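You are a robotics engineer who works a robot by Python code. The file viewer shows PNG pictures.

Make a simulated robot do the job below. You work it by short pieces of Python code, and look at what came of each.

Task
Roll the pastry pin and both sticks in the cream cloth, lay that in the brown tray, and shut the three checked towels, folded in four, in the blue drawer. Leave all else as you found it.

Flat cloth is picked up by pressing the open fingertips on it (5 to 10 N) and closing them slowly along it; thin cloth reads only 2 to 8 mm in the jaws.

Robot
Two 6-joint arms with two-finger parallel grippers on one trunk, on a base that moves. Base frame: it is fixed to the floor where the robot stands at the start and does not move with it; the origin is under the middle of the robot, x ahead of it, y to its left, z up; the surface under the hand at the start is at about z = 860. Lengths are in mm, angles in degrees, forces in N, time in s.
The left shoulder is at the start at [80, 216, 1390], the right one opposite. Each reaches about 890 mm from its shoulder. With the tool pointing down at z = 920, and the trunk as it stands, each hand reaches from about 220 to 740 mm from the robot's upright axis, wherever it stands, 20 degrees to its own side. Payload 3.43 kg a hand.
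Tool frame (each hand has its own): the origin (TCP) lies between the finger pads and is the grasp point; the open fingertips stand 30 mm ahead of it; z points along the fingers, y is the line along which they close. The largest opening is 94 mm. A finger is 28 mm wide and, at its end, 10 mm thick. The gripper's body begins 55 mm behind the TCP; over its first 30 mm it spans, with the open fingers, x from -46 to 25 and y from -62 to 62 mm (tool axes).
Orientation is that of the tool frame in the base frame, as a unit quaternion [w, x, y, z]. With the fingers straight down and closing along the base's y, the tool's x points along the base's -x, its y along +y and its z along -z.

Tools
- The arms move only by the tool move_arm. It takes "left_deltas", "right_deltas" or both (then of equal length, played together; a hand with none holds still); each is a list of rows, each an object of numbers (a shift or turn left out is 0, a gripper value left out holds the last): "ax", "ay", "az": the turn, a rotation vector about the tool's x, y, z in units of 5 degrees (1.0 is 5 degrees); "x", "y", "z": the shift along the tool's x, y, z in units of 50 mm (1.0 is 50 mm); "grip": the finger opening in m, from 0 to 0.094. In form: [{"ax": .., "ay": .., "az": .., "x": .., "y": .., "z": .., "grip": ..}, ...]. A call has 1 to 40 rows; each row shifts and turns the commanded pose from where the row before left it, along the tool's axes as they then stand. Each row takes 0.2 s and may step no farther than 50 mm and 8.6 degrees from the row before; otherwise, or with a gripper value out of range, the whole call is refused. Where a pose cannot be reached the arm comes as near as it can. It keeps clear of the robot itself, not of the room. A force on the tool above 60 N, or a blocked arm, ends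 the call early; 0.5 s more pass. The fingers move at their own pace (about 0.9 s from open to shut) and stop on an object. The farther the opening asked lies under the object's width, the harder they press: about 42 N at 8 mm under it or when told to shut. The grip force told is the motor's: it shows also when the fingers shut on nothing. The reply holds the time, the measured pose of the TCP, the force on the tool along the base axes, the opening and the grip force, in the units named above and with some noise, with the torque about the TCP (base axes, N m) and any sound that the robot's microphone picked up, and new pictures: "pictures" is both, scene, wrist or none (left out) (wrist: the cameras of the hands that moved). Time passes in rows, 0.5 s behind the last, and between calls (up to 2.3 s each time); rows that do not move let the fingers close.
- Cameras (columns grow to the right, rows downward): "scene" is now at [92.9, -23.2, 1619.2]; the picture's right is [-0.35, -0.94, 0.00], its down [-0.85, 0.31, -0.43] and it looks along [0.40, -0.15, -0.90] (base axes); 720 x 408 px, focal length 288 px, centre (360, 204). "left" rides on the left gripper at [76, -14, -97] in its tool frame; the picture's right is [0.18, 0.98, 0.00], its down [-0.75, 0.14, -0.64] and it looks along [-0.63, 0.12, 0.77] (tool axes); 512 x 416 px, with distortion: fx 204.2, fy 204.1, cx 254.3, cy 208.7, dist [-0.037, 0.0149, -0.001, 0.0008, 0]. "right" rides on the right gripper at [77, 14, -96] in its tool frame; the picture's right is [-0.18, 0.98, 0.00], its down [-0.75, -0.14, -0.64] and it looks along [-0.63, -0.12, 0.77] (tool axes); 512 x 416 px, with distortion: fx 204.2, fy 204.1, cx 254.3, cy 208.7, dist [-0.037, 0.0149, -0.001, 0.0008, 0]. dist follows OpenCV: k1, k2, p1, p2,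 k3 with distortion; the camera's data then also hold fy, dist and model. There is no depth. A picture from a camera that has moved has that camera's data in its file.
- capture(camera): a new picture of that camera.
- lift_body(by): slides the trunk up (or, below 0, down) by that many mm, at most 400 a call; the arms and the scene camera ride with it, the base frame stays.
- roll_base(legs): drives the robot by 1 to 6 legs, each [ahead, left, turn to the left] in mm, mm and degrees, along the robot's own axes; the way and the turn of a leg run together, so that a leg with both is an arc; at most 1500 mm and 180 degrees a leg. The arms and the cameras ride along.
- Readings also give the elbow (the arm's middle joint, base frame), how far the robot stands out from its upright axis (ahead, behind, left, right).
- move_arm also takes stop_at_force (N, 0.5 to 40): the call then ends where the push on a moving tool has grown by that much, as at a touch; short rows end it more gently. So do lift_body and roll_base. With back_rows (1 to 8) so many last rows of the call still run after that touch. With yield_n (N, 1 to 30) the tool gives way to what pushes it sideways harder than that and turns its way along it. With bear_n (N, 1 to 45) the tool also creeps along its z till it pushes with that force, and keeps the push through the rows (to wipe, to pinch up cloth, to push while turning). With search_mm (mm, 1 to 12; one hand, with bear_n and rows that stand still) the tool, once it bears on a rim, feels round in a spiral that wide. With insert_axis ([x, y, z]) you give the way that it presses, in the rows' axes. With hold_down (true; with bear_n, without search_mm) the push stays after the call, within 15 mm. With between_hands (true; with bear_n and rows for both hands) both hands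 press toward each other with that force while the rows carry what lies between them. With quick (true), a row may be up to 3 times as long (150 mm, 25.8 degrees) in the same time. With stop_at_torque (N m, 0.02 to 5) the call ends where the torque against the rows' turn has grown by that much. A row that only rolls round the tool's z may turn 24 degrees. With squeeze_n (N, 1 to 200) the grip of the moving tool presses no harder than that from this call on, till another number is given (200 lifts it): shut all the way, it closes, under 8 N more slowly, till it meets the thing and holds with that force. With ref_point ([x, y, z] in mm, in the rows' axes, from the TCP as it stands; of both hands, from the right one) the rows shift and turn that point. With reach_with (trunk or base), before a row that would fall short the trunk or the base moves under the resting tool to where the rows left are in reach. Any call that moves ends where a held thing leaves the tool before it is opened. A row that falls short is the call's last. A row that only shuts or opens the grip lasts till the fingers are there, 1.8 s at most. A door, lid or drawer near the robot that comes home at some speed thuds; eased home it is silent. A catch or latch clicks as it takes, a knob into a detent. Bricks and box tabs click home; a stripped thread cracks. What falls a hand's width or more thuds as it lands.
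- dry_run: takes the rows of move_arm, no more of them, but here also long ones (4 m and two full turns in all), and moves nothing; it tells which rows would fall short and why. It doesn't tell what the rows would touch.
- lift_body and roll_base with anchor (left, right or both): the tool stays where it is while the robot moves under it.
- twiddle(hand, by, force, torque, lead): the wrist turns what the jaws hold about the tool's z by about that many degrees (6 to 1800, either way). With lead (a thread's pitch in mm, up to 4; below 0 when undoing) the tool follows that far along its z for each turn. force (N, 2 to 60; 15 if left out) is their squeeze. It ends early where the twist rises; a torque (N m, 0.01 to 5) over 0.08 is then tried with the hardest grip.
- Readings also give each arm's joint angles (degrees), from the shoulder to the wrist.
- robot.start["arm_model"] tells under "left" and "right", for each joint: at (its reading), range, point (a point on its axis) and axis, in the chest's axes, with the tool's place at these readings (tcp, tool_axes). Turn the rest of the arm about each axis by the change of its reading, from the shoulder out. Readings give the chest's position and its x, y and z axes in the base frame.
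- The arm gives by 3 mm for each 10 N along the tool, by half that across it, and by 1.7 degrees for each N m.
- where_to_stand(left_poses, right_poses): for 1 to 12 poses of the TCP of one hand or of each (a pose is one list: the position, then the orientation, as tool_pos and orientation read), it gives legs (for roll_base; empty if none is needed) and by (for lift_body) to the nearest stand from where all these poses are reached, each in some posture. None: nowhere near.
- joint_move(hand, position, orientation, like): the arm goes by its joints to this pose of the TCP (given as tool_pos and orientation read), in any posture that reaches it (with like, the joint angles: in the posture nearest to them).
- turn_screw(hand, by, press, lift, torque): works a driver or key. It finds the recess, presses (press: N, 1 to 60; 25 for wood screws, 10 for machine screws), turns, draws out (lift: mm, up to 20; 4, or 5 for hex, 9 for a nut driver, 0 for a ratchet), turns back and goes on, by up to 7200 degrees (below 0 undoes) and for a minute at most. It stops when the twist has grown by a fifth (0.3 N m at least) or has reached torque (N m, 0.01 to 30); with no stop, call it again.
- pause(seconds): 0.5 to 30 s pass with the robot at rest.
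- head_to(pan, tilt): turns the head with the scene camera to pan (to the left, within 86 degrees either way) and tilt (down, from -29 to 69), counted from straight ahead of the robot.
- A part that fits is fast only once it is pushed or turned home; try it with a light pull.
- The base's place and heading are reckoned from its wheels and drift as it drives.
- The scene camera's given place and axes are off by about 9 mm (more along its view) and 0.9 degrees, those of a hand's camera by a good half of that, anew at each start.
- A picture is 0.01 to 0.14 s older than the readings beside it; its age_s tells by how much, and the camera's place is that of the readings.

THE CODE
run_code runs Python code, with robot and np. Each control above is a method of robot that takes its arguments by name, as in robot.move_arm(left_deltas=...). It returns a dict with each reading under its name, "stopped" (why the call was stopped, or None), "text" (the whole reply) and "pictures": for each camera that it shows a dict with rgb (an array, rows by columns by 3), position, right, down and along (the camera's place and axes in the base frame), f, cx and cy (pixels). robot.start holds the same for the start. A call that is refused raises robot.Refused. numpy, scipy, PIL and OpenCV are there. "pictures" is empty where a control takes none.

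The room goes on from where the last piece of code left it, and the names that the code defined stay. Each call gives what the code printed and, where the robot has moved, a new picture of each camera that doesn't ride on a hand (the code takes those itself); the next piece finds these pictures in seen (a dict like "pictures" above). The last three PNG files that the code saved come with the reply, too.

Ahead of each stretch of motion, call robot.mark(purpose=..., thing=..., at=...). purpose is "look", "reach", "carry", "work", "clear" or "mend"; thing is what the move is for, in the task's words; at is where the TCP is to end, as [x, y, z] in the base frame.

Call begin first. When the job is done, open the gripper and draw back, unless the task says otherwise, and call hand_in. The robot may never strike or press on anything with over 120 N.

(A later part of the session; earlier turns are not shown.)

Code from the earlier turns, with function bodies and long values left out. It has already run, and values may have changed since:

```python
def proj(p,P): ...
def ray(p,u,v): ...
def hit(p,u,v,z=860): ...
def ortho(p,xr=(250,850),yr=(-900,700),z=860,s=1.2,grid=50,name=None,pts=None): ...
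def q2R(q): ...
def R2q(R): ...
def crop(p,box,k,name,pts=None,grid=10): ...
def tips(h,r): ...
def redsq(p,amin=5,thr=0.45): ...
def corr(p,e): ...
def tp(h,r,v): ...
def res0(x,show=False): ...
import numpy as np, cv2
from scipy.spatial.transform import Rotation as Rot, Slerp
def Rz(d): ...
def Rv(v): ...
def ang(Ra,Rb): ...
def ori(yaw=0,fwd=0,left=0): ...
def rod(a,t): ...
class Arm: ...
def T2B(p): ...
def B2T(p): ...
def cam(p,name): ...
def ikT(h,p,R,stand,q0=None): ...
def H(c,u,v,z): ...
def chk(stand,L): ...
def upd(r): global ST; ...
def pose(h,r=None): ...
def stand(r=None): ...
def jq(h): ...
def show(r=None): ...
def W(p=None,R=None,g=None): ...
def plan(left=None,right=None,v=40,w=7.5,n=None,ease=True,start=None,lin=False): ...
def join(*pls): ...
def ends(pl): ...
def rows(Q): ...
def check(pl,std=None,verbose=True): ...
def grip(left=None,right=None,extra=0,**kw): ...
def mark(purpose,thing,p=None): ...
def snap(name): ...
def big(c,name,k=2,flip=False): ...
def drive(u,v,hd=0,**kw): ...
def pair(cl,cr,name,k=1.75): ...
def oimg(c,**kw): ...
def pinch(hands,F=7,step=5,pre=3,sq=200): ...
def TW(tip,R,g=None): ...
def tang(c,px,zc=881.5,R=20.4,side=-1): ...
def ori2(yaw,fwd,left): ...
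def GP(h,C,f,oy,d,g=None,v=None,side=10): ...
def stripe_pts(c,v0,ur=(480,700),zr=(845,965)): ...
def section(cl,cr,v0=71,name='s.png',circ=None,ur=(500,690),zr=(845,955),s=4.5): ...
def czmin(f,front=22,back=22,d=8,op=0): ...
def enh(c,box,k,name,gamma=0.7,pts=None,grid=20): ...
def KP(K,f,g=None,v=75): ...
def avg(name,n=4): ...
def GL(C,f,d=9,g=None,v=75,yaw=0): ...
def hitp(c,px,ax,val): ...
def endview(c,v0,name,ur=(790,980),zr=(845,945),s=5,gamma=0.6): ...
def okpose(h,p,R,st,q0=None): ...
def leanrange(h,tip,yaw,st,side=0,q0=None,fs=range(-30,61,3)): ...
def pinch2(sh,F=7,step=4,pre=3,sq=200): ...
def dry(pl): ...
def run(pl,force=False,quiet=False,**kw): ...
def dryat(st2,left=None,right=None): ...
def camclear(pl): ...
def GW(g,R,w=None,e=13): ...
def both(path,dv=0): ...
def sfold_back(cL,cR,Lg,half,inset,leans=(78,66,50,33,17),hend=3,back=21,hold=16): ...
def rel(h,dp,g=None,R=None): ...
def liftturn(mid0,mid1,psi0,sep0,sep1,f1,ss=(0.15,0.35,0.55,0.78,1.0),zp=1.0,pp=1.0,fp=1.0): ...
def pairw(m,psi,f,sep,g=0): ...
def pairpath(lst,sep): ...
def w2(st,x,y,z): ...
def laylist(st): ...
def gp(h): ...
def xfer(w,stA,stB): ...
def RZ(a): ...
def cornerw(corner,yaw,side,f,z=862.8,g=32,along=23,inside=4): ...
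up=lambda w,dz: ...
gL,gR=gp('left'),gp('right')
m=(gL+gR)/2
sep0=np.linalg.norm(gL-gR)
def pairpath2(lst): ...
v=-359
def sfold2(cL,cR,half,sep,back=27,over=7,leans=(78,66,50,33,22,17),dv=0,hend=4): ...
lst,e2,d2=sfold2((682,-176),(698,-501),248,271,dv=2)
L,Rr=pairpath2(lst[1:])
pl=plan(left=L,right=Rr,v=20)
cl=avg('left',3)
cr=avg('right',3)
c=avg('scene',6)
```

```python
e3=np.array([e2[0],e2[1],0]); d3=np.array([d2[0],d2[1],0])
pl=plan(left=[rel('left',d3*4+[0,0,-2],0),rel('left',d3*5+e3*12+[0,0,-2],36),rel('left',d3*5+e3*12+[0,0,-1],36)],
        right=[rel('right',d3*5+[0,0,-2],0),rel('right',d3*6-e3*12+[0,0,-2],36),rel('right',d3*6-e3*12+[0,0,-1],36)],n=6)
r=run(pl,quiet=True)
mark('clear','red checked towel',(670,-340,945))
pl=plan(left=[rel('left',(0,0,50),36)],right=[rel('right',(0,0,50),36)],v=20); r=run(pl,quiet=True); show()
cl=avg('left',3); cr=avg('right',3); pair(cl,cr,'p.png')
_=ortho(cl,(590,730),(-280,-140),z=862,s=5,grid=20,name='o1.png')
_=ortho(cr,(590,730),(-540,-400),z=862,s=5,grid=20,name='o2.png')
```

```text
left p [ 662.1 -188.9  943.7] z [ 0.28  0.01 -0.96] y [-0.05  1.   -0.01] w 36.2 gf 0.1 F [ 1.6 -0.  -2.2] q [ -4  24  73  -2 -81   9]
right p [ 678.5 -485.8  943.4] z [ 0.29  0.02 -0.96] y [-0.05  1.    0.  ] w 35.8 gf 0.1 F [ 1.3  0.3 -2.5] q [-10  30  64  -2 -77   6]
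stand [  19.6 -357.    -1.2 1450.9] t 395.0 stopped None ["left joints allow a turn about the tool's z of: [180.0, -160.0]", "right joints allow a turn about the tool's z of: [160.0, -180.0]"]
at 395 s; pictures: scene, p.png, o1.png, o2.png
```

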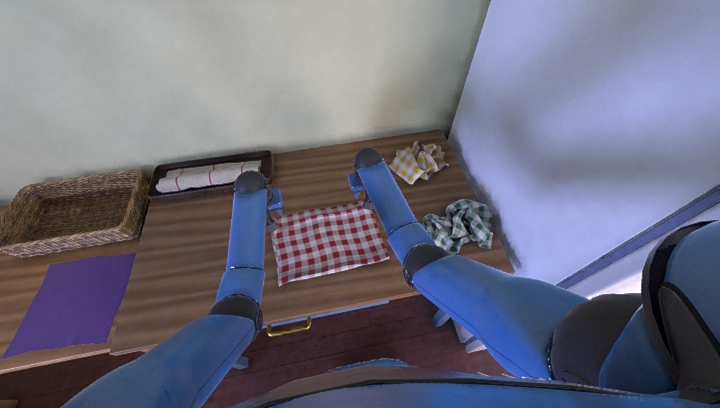

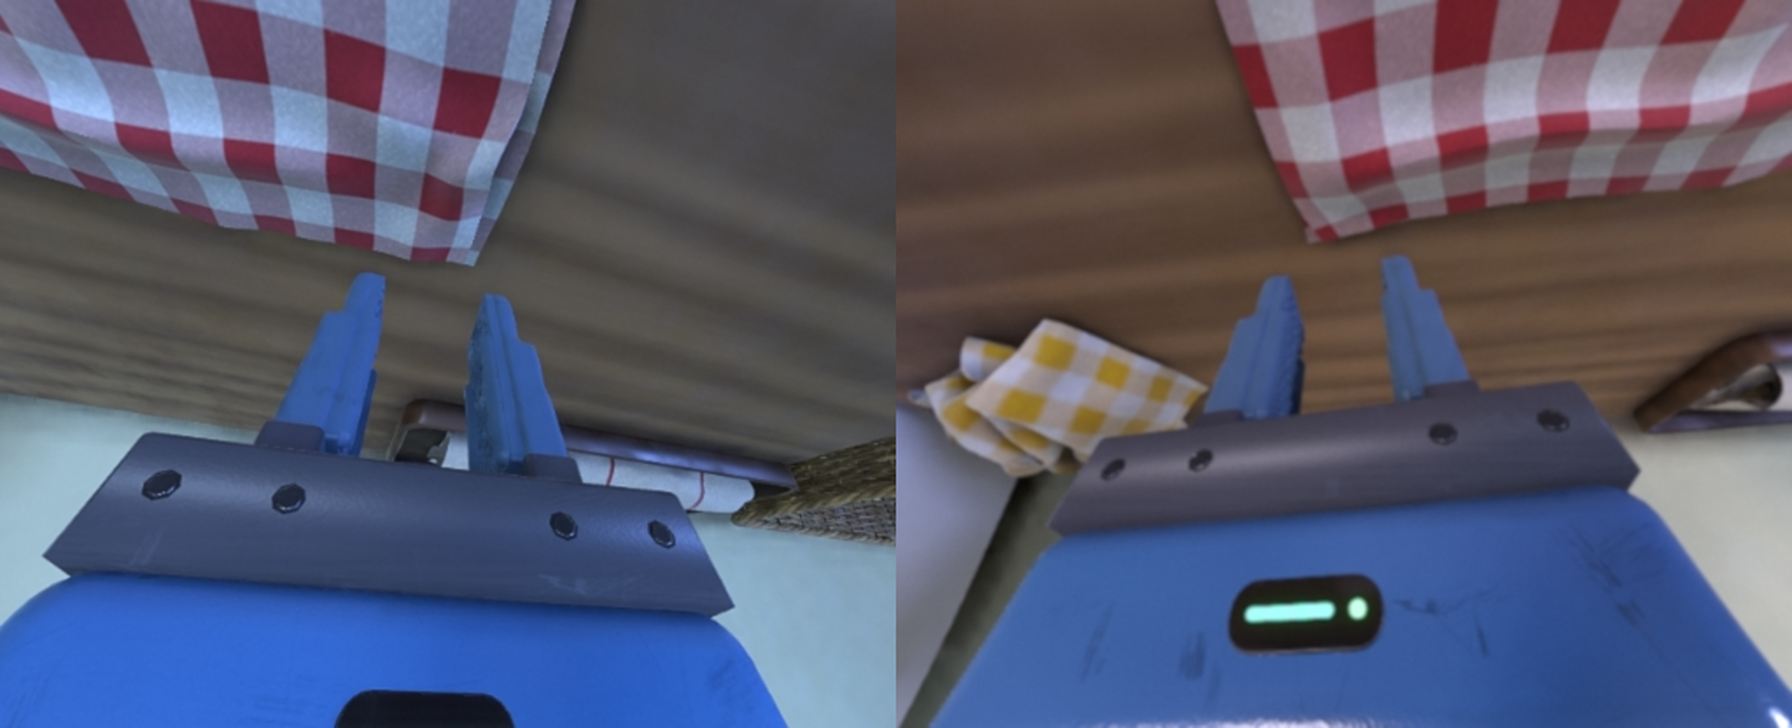

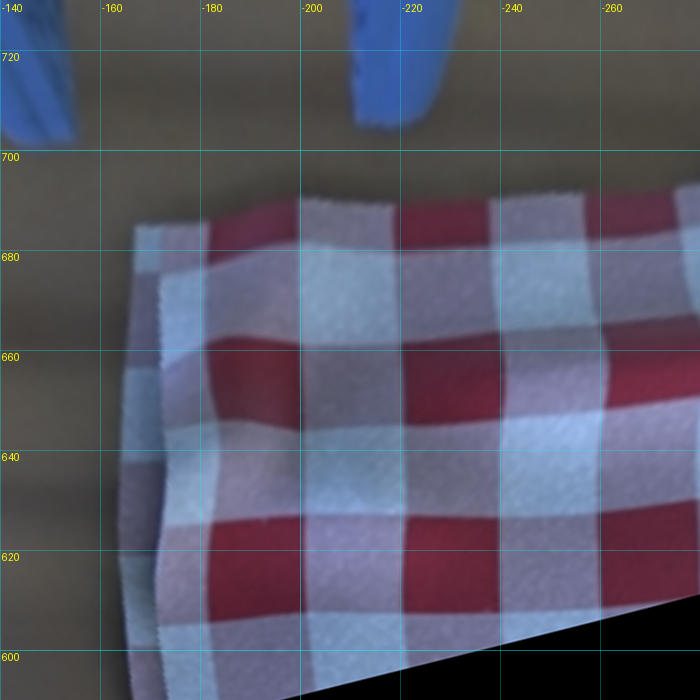

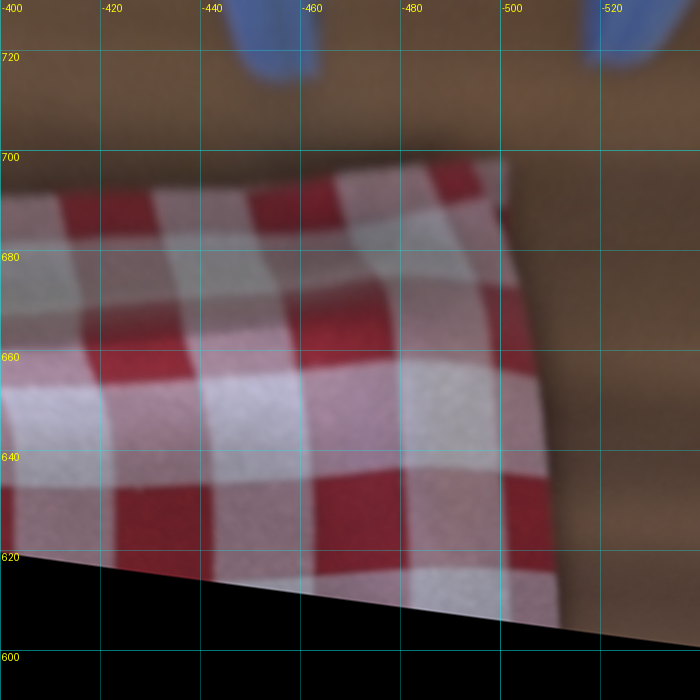

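```python
st=stand(); st2=(100,-295,0,1451)
Rg=ori(93.5,0)
mid0=np.array([570,-199,863.])
def liftturn2(mid0,mid1,psi0,sep,f1,ss):
    out=[]
    for s in ss:
        k=np.clip((s-0.1)/0.9,0,1); out.append((np.array(mid0,float)+(np.array(mid1,float)-mid0)*s,psi0*(1-k),f1*s,sep))
    return out
L,Rr=pairpath2(liftturn2(mid0,(675,-295,1215),93.5,150,78,(0.1,0.2,0.35,0.55,0.78,1.0)))
print(dryat(st2,right=[TW((655,-179,925),Rg),TW((655,-179,862),Rg),TW((643,-180,862),Rg)]+Rr,left=[TW((484,-193,925),Rg),TW((484,-193,862),Rg),TW((496,-192,862),Rg)]+L))
pl=plan(right=[xfer(TW((655,-179,925),Rg,32),st,st2)],left=[xfer(TW((484,-193,925),Rg,32),st,st2)]); d=dry(pl)
```

```text
left hand would fall short: row 4, 5, 6, 7 (row 4: the arm would meet the other arm; short by 34.0 mm and 7.0 degrees; another posture of the arm reaches the last pose; with reach_with the robot looks for a place from which the rows are in reach)
DRY: every row is in reach
at 395 s; pictures: scene
```

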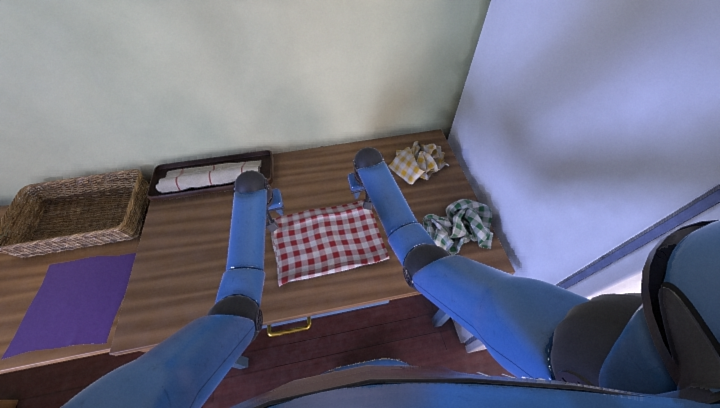

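```python
def pairw(m,psi,f,sep,g=0,sp=0):
    Z=RZ(psi); e=Z@[0,1,0]; R=Z@ori(0,f); m=np.array(m,float)
    # splay: tips converge, wrists apart
    RL=R@Rot.from_euler('x',sp,degrees=True).as_matrix(); RR=R@Rot.from_euler('x',-sp,degrees=True).as_matrix()
    return GW(m+e*sep/2,RL,g),GW(m-e*sep/2,RR,g)
def pairpath2(lst):
    ws=[pairw(l[0],l[1],l[2],l[3],0,l[4] if len(l)>4 else 0) for l in lst]; return [w[0] for w in ws],[w[1] for w in ws]
w=pairw((600,0,900),0,0,150,0,5); print(w[0][1][:,2],w[1][1][:,2])
for st2 in [(100,-295,0,1451),(100,-315,0,1451),(100,-280,0,1451)]:
  for sp in (3,6):
    lst=[l+(sp,) for l in liftturn2(mid0,(675,st2[1],1215),93.5,150,78,(0.1,0.2,0.35,0.55,0.78,1.0))]
    L,Rr=pairpath2(lst)
    print(st2,sp,dryat(st2,right=[TW((655,-179,925),Rg),TW((655,-179,862),Rg),TW((645,-180,862),Rg)]+Rr,left=[TW((484,-193,925),Rg),TW((484,-193,862),Rg),TW((494,-192,862),Rg)]+L)[:170])
```

```text
[ 0.         -0.08715574 -0.9961947 ] [ 0.          0.08715574 -0.9961947 ]
(100, -295, 0, 1451) 3 left hand would fall short: row 4 (row 4: the arm would meet the other arm; short by 11.0 mm and 2.0 degrees; another posture of the arm reaches the last pose; with reach
(100, -295, 0, 1451) 6 every row is in reach
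(100, -315, 0, 1451) 3 right hand would fall short: row 2 (row 2: the arm is stretched; short by 11.0 mm and 0.0 degrees; another posture of the arm reaches the last pose; with reach_with the r
(100, -315, 0, 1451) 6 right hand would fall short: row 2 (row 2: the arm is stretched; short by 11.0 mm and 0.0 degrees; another posture of the arm reaches the last pose; with reach_with the r
(100, -280, 0, 1451) 3 left hand would fall short: row 3, 4 (row 3: the arm would meet the other arm; short by 4.0 mm and 0.0 degrees; another posture of the arm reaches the last pose; with rea
(100, -280, 0, 1451) 6 left hand would fall short: row 3 (row 3: the arm would meet the other arm; short by 4.0 mm and 0.0 degrees; another posture of the arm reaches the last pose; with reach_
at 395 s; pictures: scene
```

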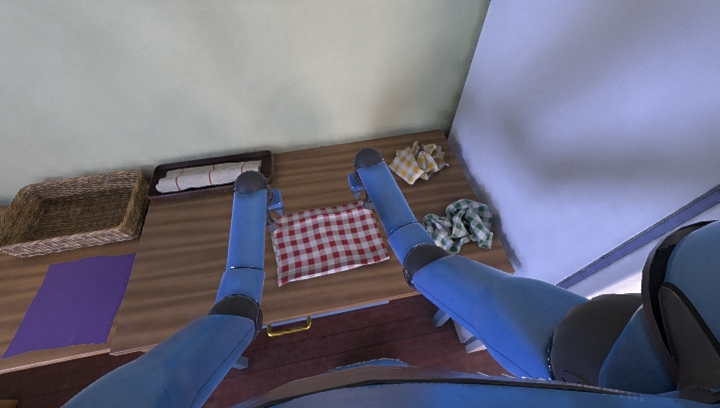

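```python
def liftturn2(mid0,mid1,psi0,psi1,sep,f1,ss,sp=4):
    out=[]
    for s in ss:
        k=np.clip((s-0.1)/0.9,0,1); out.append((np.array(mid0,float)+(np.array(mid1,float)-mid0)*s,psi0+(psi1-psi0)*k,f1*s,sep,sp))
    return out
for st2 in [(115,-385,12,1451),(120,-400,15,1451),(115,-370,10,1451)]:
    L,Rr=pairpath2(liftturn2(mid0,w2(st2,575,0,1215),93.5,st2[2],148,78,(0.1,0.2,0.35,0.55,0.78,1.0)))
    print(st2,dryat(st2,right=[TW((655,-179,925),Rg),TW((660,-175,858),Rg),TW((640,-180,862),Rg)]+Rr,left=[TW((484,-193,925),Rg),TW((484,-193,862),Rg),TW((497,-192,862),Rg)]+L)[:170])
```

```text
(115, -385, 12, 1451) right hand would fall short: row 2 (row 2: the arm is stretched; short by 4.0 mm and 0.0 degrees; another posture of the arm reaches the last pose; with reach_with the ro
(120, -400, 15, 1451) every row is in reach
(115, -370, 10, 1451) every row is in reach
at 395 s; pictures: scene
```

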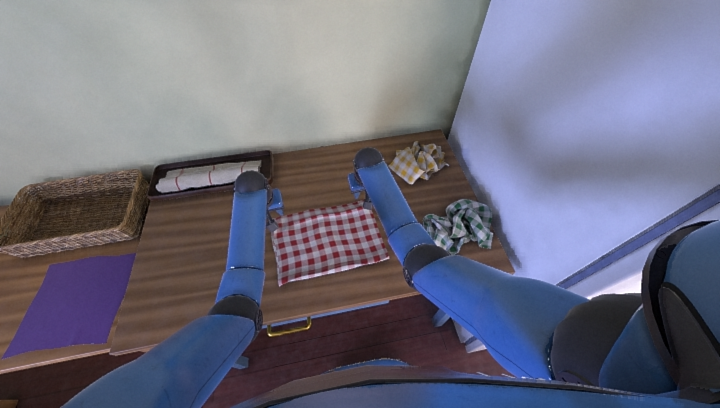

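```python
st=stand(); st2=(118,-372,12,1451)
mark('reach','red checked towel',(570,-186,892))
pl=plan(right=[xfer(TW((655,-179,925),Rg,32),st,st2)],left=[xfer(TW((484,-193,925),Rg,32),st,st2)]); r=run(pl,quiet=True)
drive(*st2[:3])
cr=avg('right',3); cl=avg('left',3)
_=ortho(cr,(590,730),(-260,-120),z=863,s=5,grid=20,name='o1.png')
_=ortho(cl,(410,550),(-270,-130),z=863,s=5,grid=20,name='o2.png')
pair(cl,cr,'p.png')
```

```text
left p [ 481.7 -198.3  954.6] z [ 0.01  0.01 -1.  ] y [-1.   -0.06 -0.01] w 33.4 gf 0.0 F [ 2.1 -0.4 -1.6] q [ -21   -2  111    0 -109  102]
right p [ 653.8 -184.1  955.1] z [ 0. -0. -1.] y [-1.   -0.05 -0.  ] w 32.9 gf 0.1 F [ 1.8  0.2 -0.8] q [-31  38  54   0 -92 -50]
stand [ 112.5 -373.2   11.6 1450.9] t 400.3 stopped None []
at 400 s; pictures: scene, o1.png, o2.png, p.png
```

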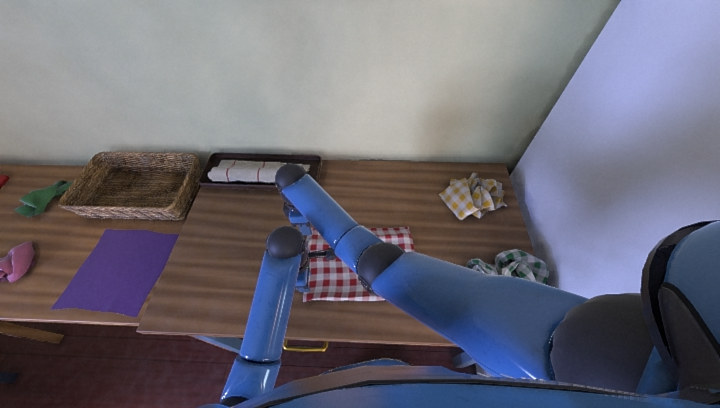

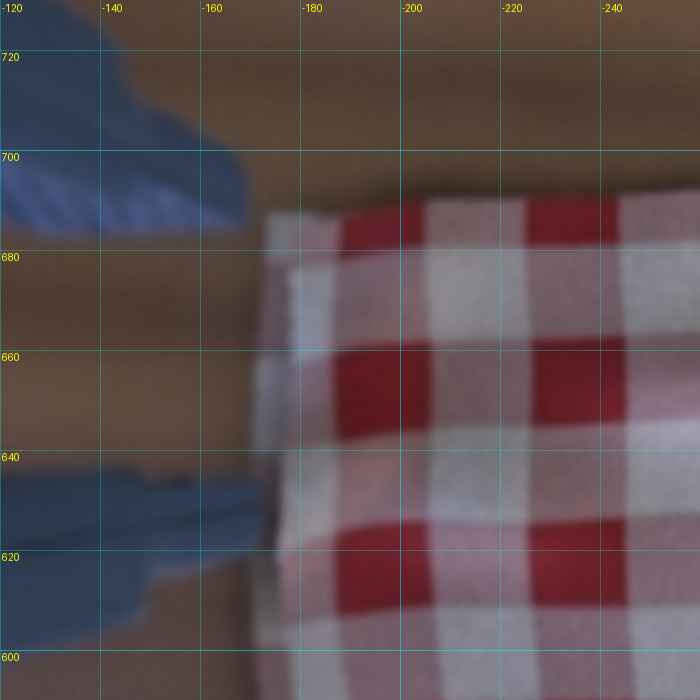

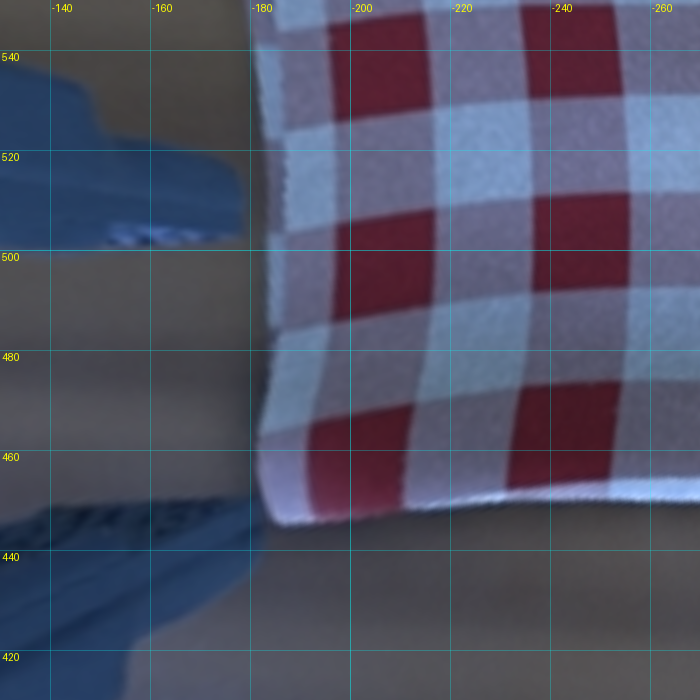

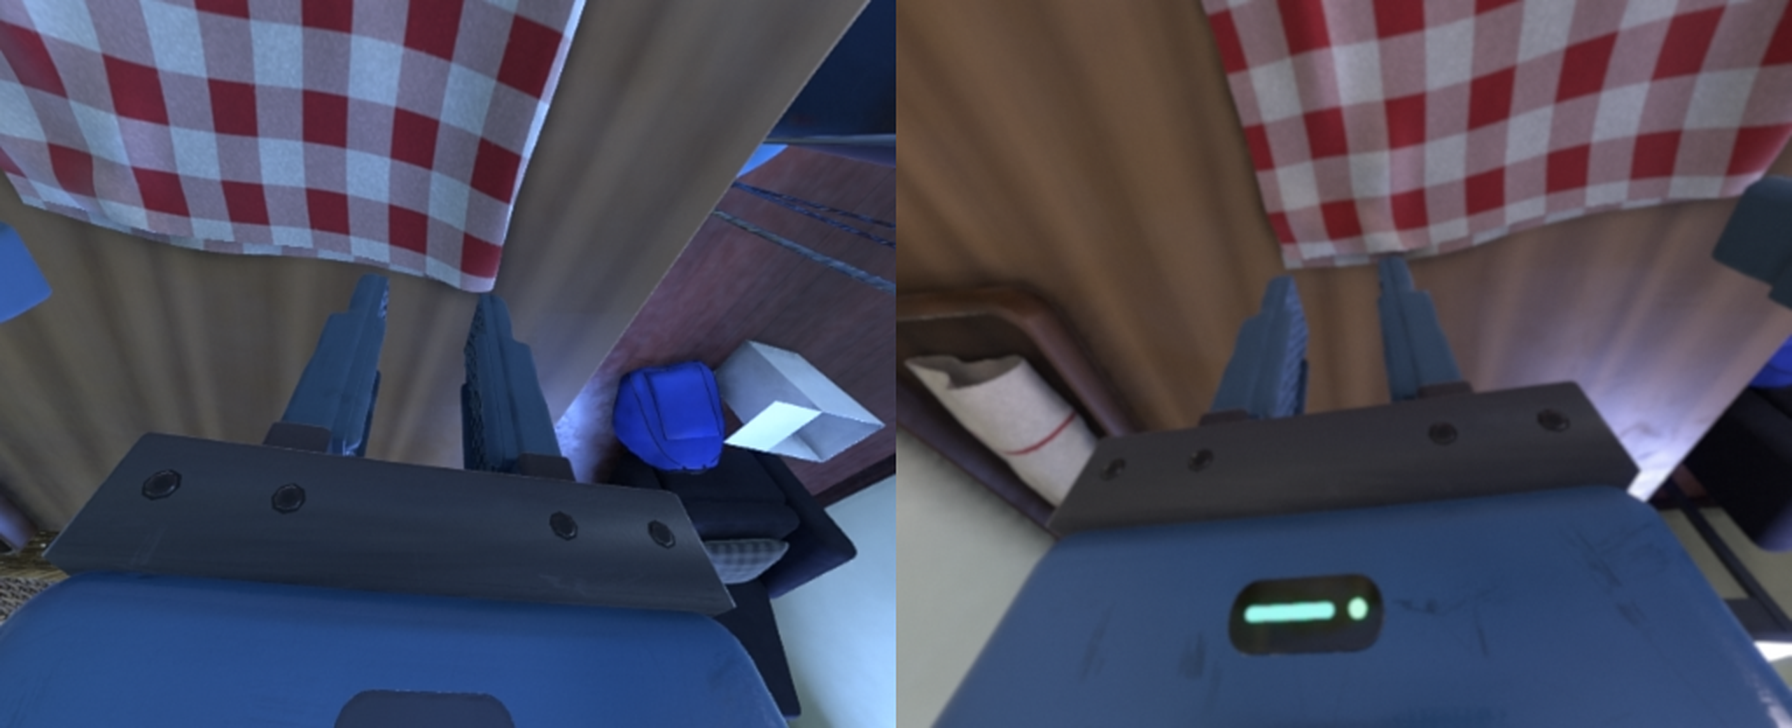

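```python
pl=plan(right=[TW((655,-185,864.5),Rg,32)],left=[TW((482,-197,864.5),Rg,32)],v=20)
r=run(pl,quiet=True); show()
e=np.array([np.cos(np.radians(3.5)),np.sin(np.radians(3.5)),0])
r=pinch2({'right':-11*e,'left':9*e},F=8)
cr=avg('right',3); cl=avg('left',3); pair(cl,cr,'p.png')
_=ortho(cr,(590,730),(-260,-120),z=863,s=5,grid=20,name='o1.png')
```

```text
left p [ 483.8 -196.1  893.4] z [-0. -0. -1.] y [-1.   -0.06  0.  ] w 32.2 gf 0.0 F [ 1.9 -0.3  0.1] q [-20  -3 102   0 -99 102]
right p [ 657.1 -184.5  893.3] z [-0. -0. -1.] y [-1.   -0.07  0.  ] w 29.8 gf 0.2 F [ 0.5  1.4 -0.3] q [-31  41  37   0 -78 -51]
stand [ 115.9 -371.9   11.6 1450.9] t 402.5 stopped None ["left joints allow a turn about the tool's z of: [270.0, -70.0]", "right joints allow a turn about the tool's z of: [220.0, -120.0]"]
left p [ 491.5 -196.4  892.3] z [ 0.  0. -1.] y [-1.   -0.06  0.  ] w 1.4 gf 1.9 F [-2.4  0.5  7.4] q [-20  -2 100   0 -98 102]
right p [ 647.1 -184.3  892.4] z [ 0.  0. -1.] y [-1.   -0.06 -0.  ] w 1.9 gf 41.5 F [3.9 0.5 8. ] q [-32  39  40   0 -79 -50]
stand [ 114.1 -372.9   11.6 1450.9] t 404.9 stopped None ["left joints allow a turn about the tool's z of: [270.0, -70.0]", "right joints allow a turn about the tool's z of: [220.0, -120.0]"]
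at 405 s; pictures: scene, p.png, o1.png
```

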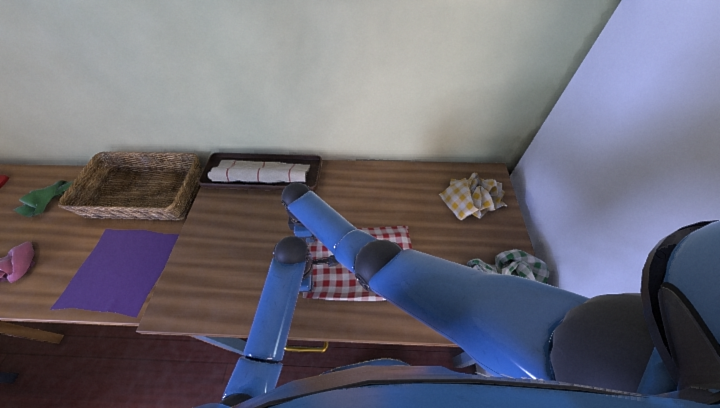

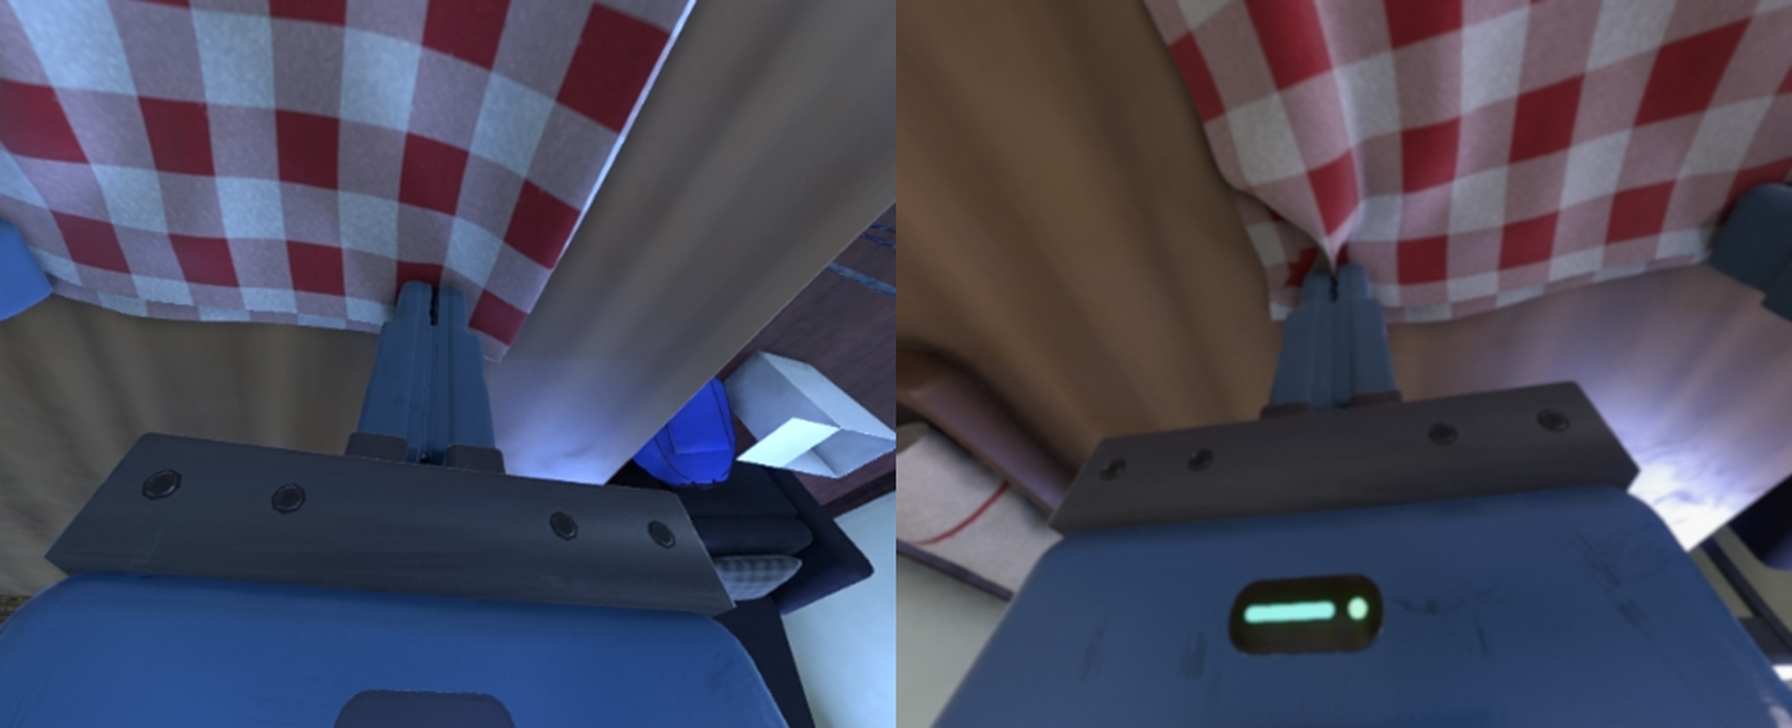

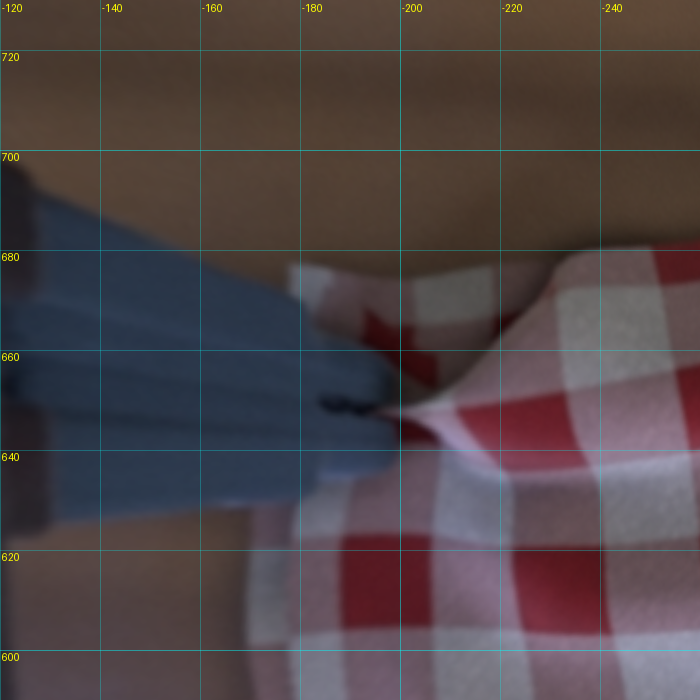

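```python
_=ortho(cl,(410,550),(-270,-130),z=863,s=5,grid=20,name='o2.png')
enh(cr,(170,70,330,210),7,'e1.png',gamma=0.55)
enh(cl,(170,90,330,230),7,'e2.png',gamma=0.55)
```

```text
at 405 s; pictures: o2.png, e1.png, e2.png
```

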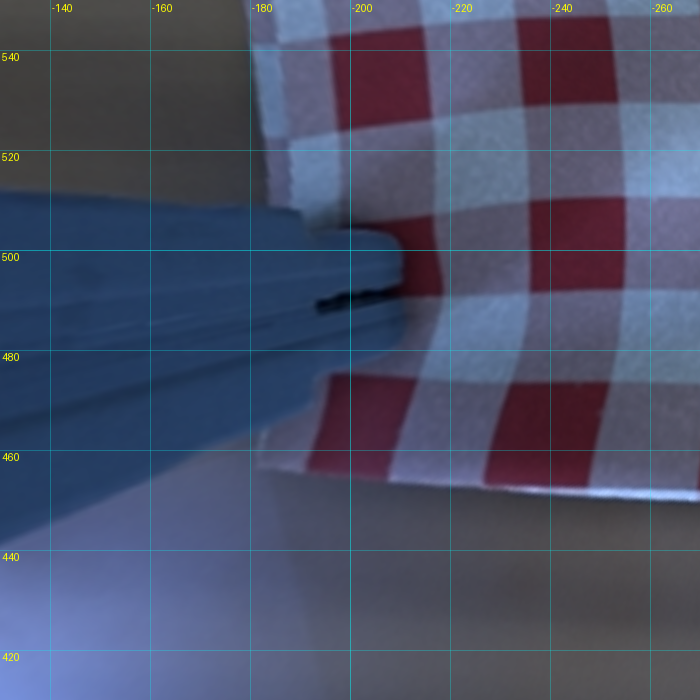

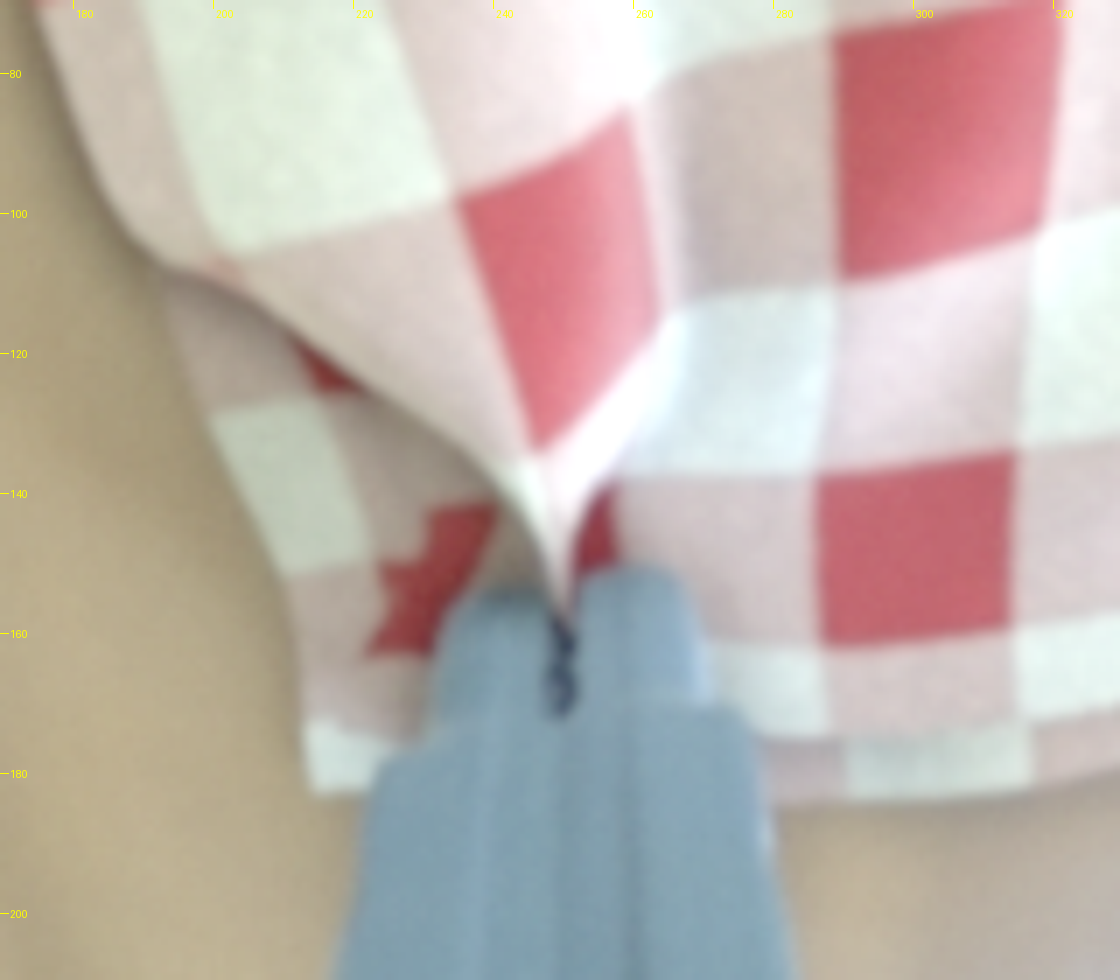

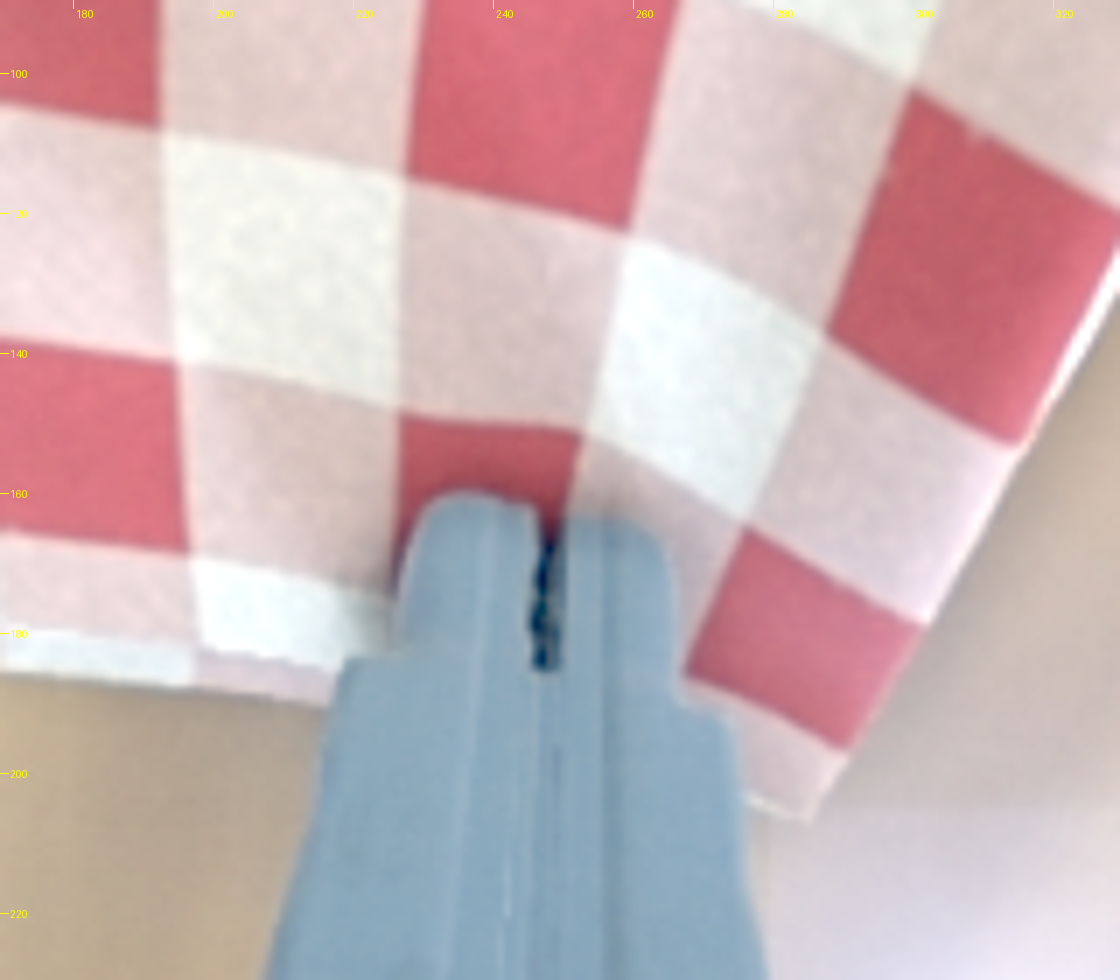

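```python
mark('mend','red checked towel',(570,-190,892))
pl=plan(left=[TW((492,-197,869),Rg,0),TW((491,-197,869),Rg,44),TW((490,-197,866),Rg,44)],
        right=[rel('right',(0,0,8),0),rel('right',(0,0,13),0),rel('right',(0,0,14),0)],n=7)
r=run(pl,quiet=True); show()
cr=avg('right',3); cl=avg('left',3); pair(cl,cr,'p.png')
_=ortho(cr,(590,730),(-260,-120),z=861,s=5,grid=20,name='o1.png')
_=ortho(cl,(410,550),(-270,-130),z=863,s=5,grid=20,name='o2.png')
```

```text
left p [ 490.9 -196.3  892.7] z [-0.  0. -1.] y [-1.   -0.06  0.  ] w 45.1 gf 0.1 F [ 0.2 -0.3  2. ] q [-20  -2 100   0 -99 102]
right p [ 645.2 -185.4  901.2] z [-0.01 -0.   -1.  ] y [-1.   -0.06  0.01] w 1.9 gf 41.4 F [ 1.5  1.2 -1.9] q [-32  38  45   0 -82 -50]
stand [ 115.8 -372.1   11.6 1450.9] t 408.4 stopped None ["left joints allow a turn about the tool's z of: [270.0, -70.0]", "right joints allow a turn about the tool's z of: [220.0, -120.0]"]
at 408 s; pictures: scene, p.png, o1.png, o2.png
```

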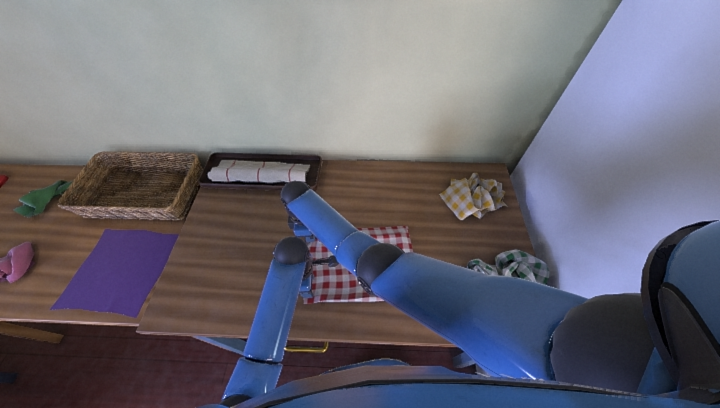

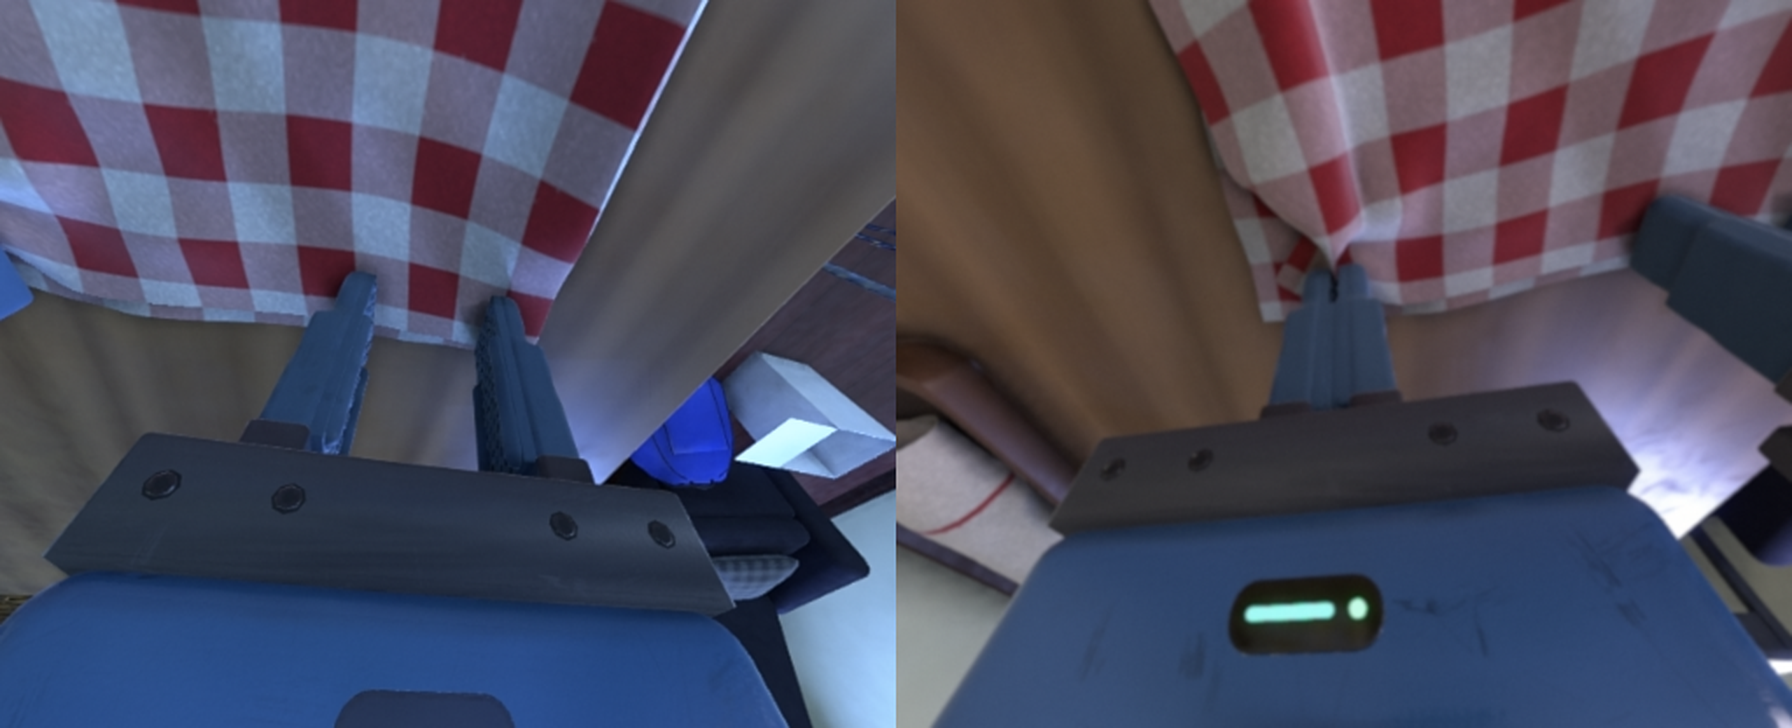

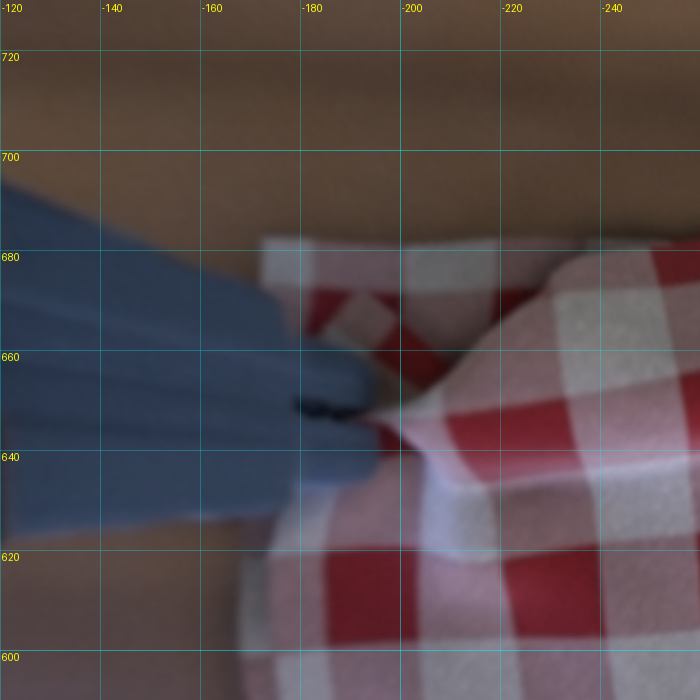

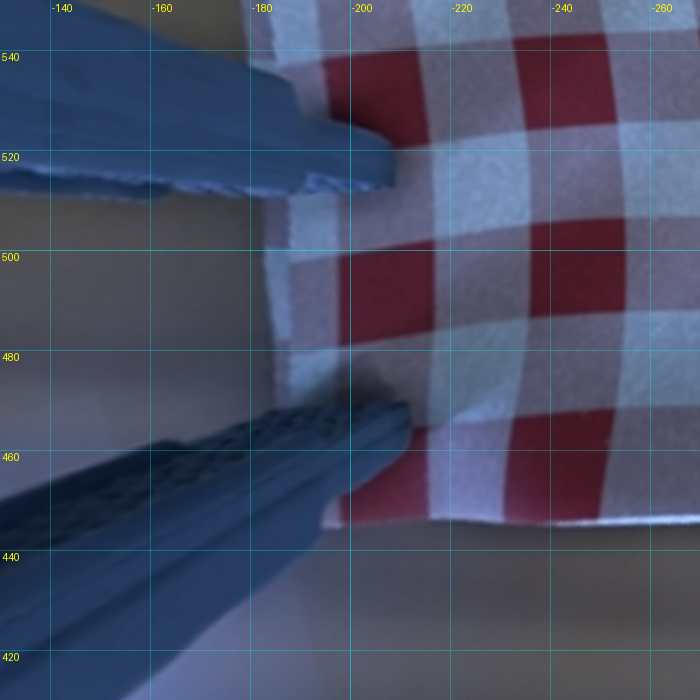

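```python
pl=plan(right=[rel('right',(6,0,4),34),rel('right',(10,0,8),34)],n=4); r=run(pl,quiet=True)
r=pinch2({'left':(2,0,0)},F=10)
cr=avg('right',3); cl=avg('left',3); pair(cl,cr,'p.png')
_=ortho(cr,(590,730),(-260,-120),z=861,s=5,grid=20,name='o1.png')
_=ortho(cl,(410,550),(-270,-130),z=863,s=5,grid=20,name='o2.png')
```

```text
left p [ 492.2 -196.9  892.4] z [-0.  0. -1.] y [-1.   -0.06  0.  ] w 4.8 gf 9.9 F [-2.4  1.  10.1] q [-20  -2 100   0 -98 102]
right p [ 654.3 -185.4  909.6] z [-0.01 -0.   -1.  ] y [-1.   -0.06  0.01] w 33.8 gf 0.0 F [ 0.1  1.  -1.6] q [-31  39  43   0 -83 -51]
stand [ 114.7 -372.4   11.6 1450.9] t 418.2 stopped None ["left joints allow a turn about the tool's z of: [270.0, -70.0]"]
at 418 s; pictures: scene, p.png, o1.png, o2.png
```

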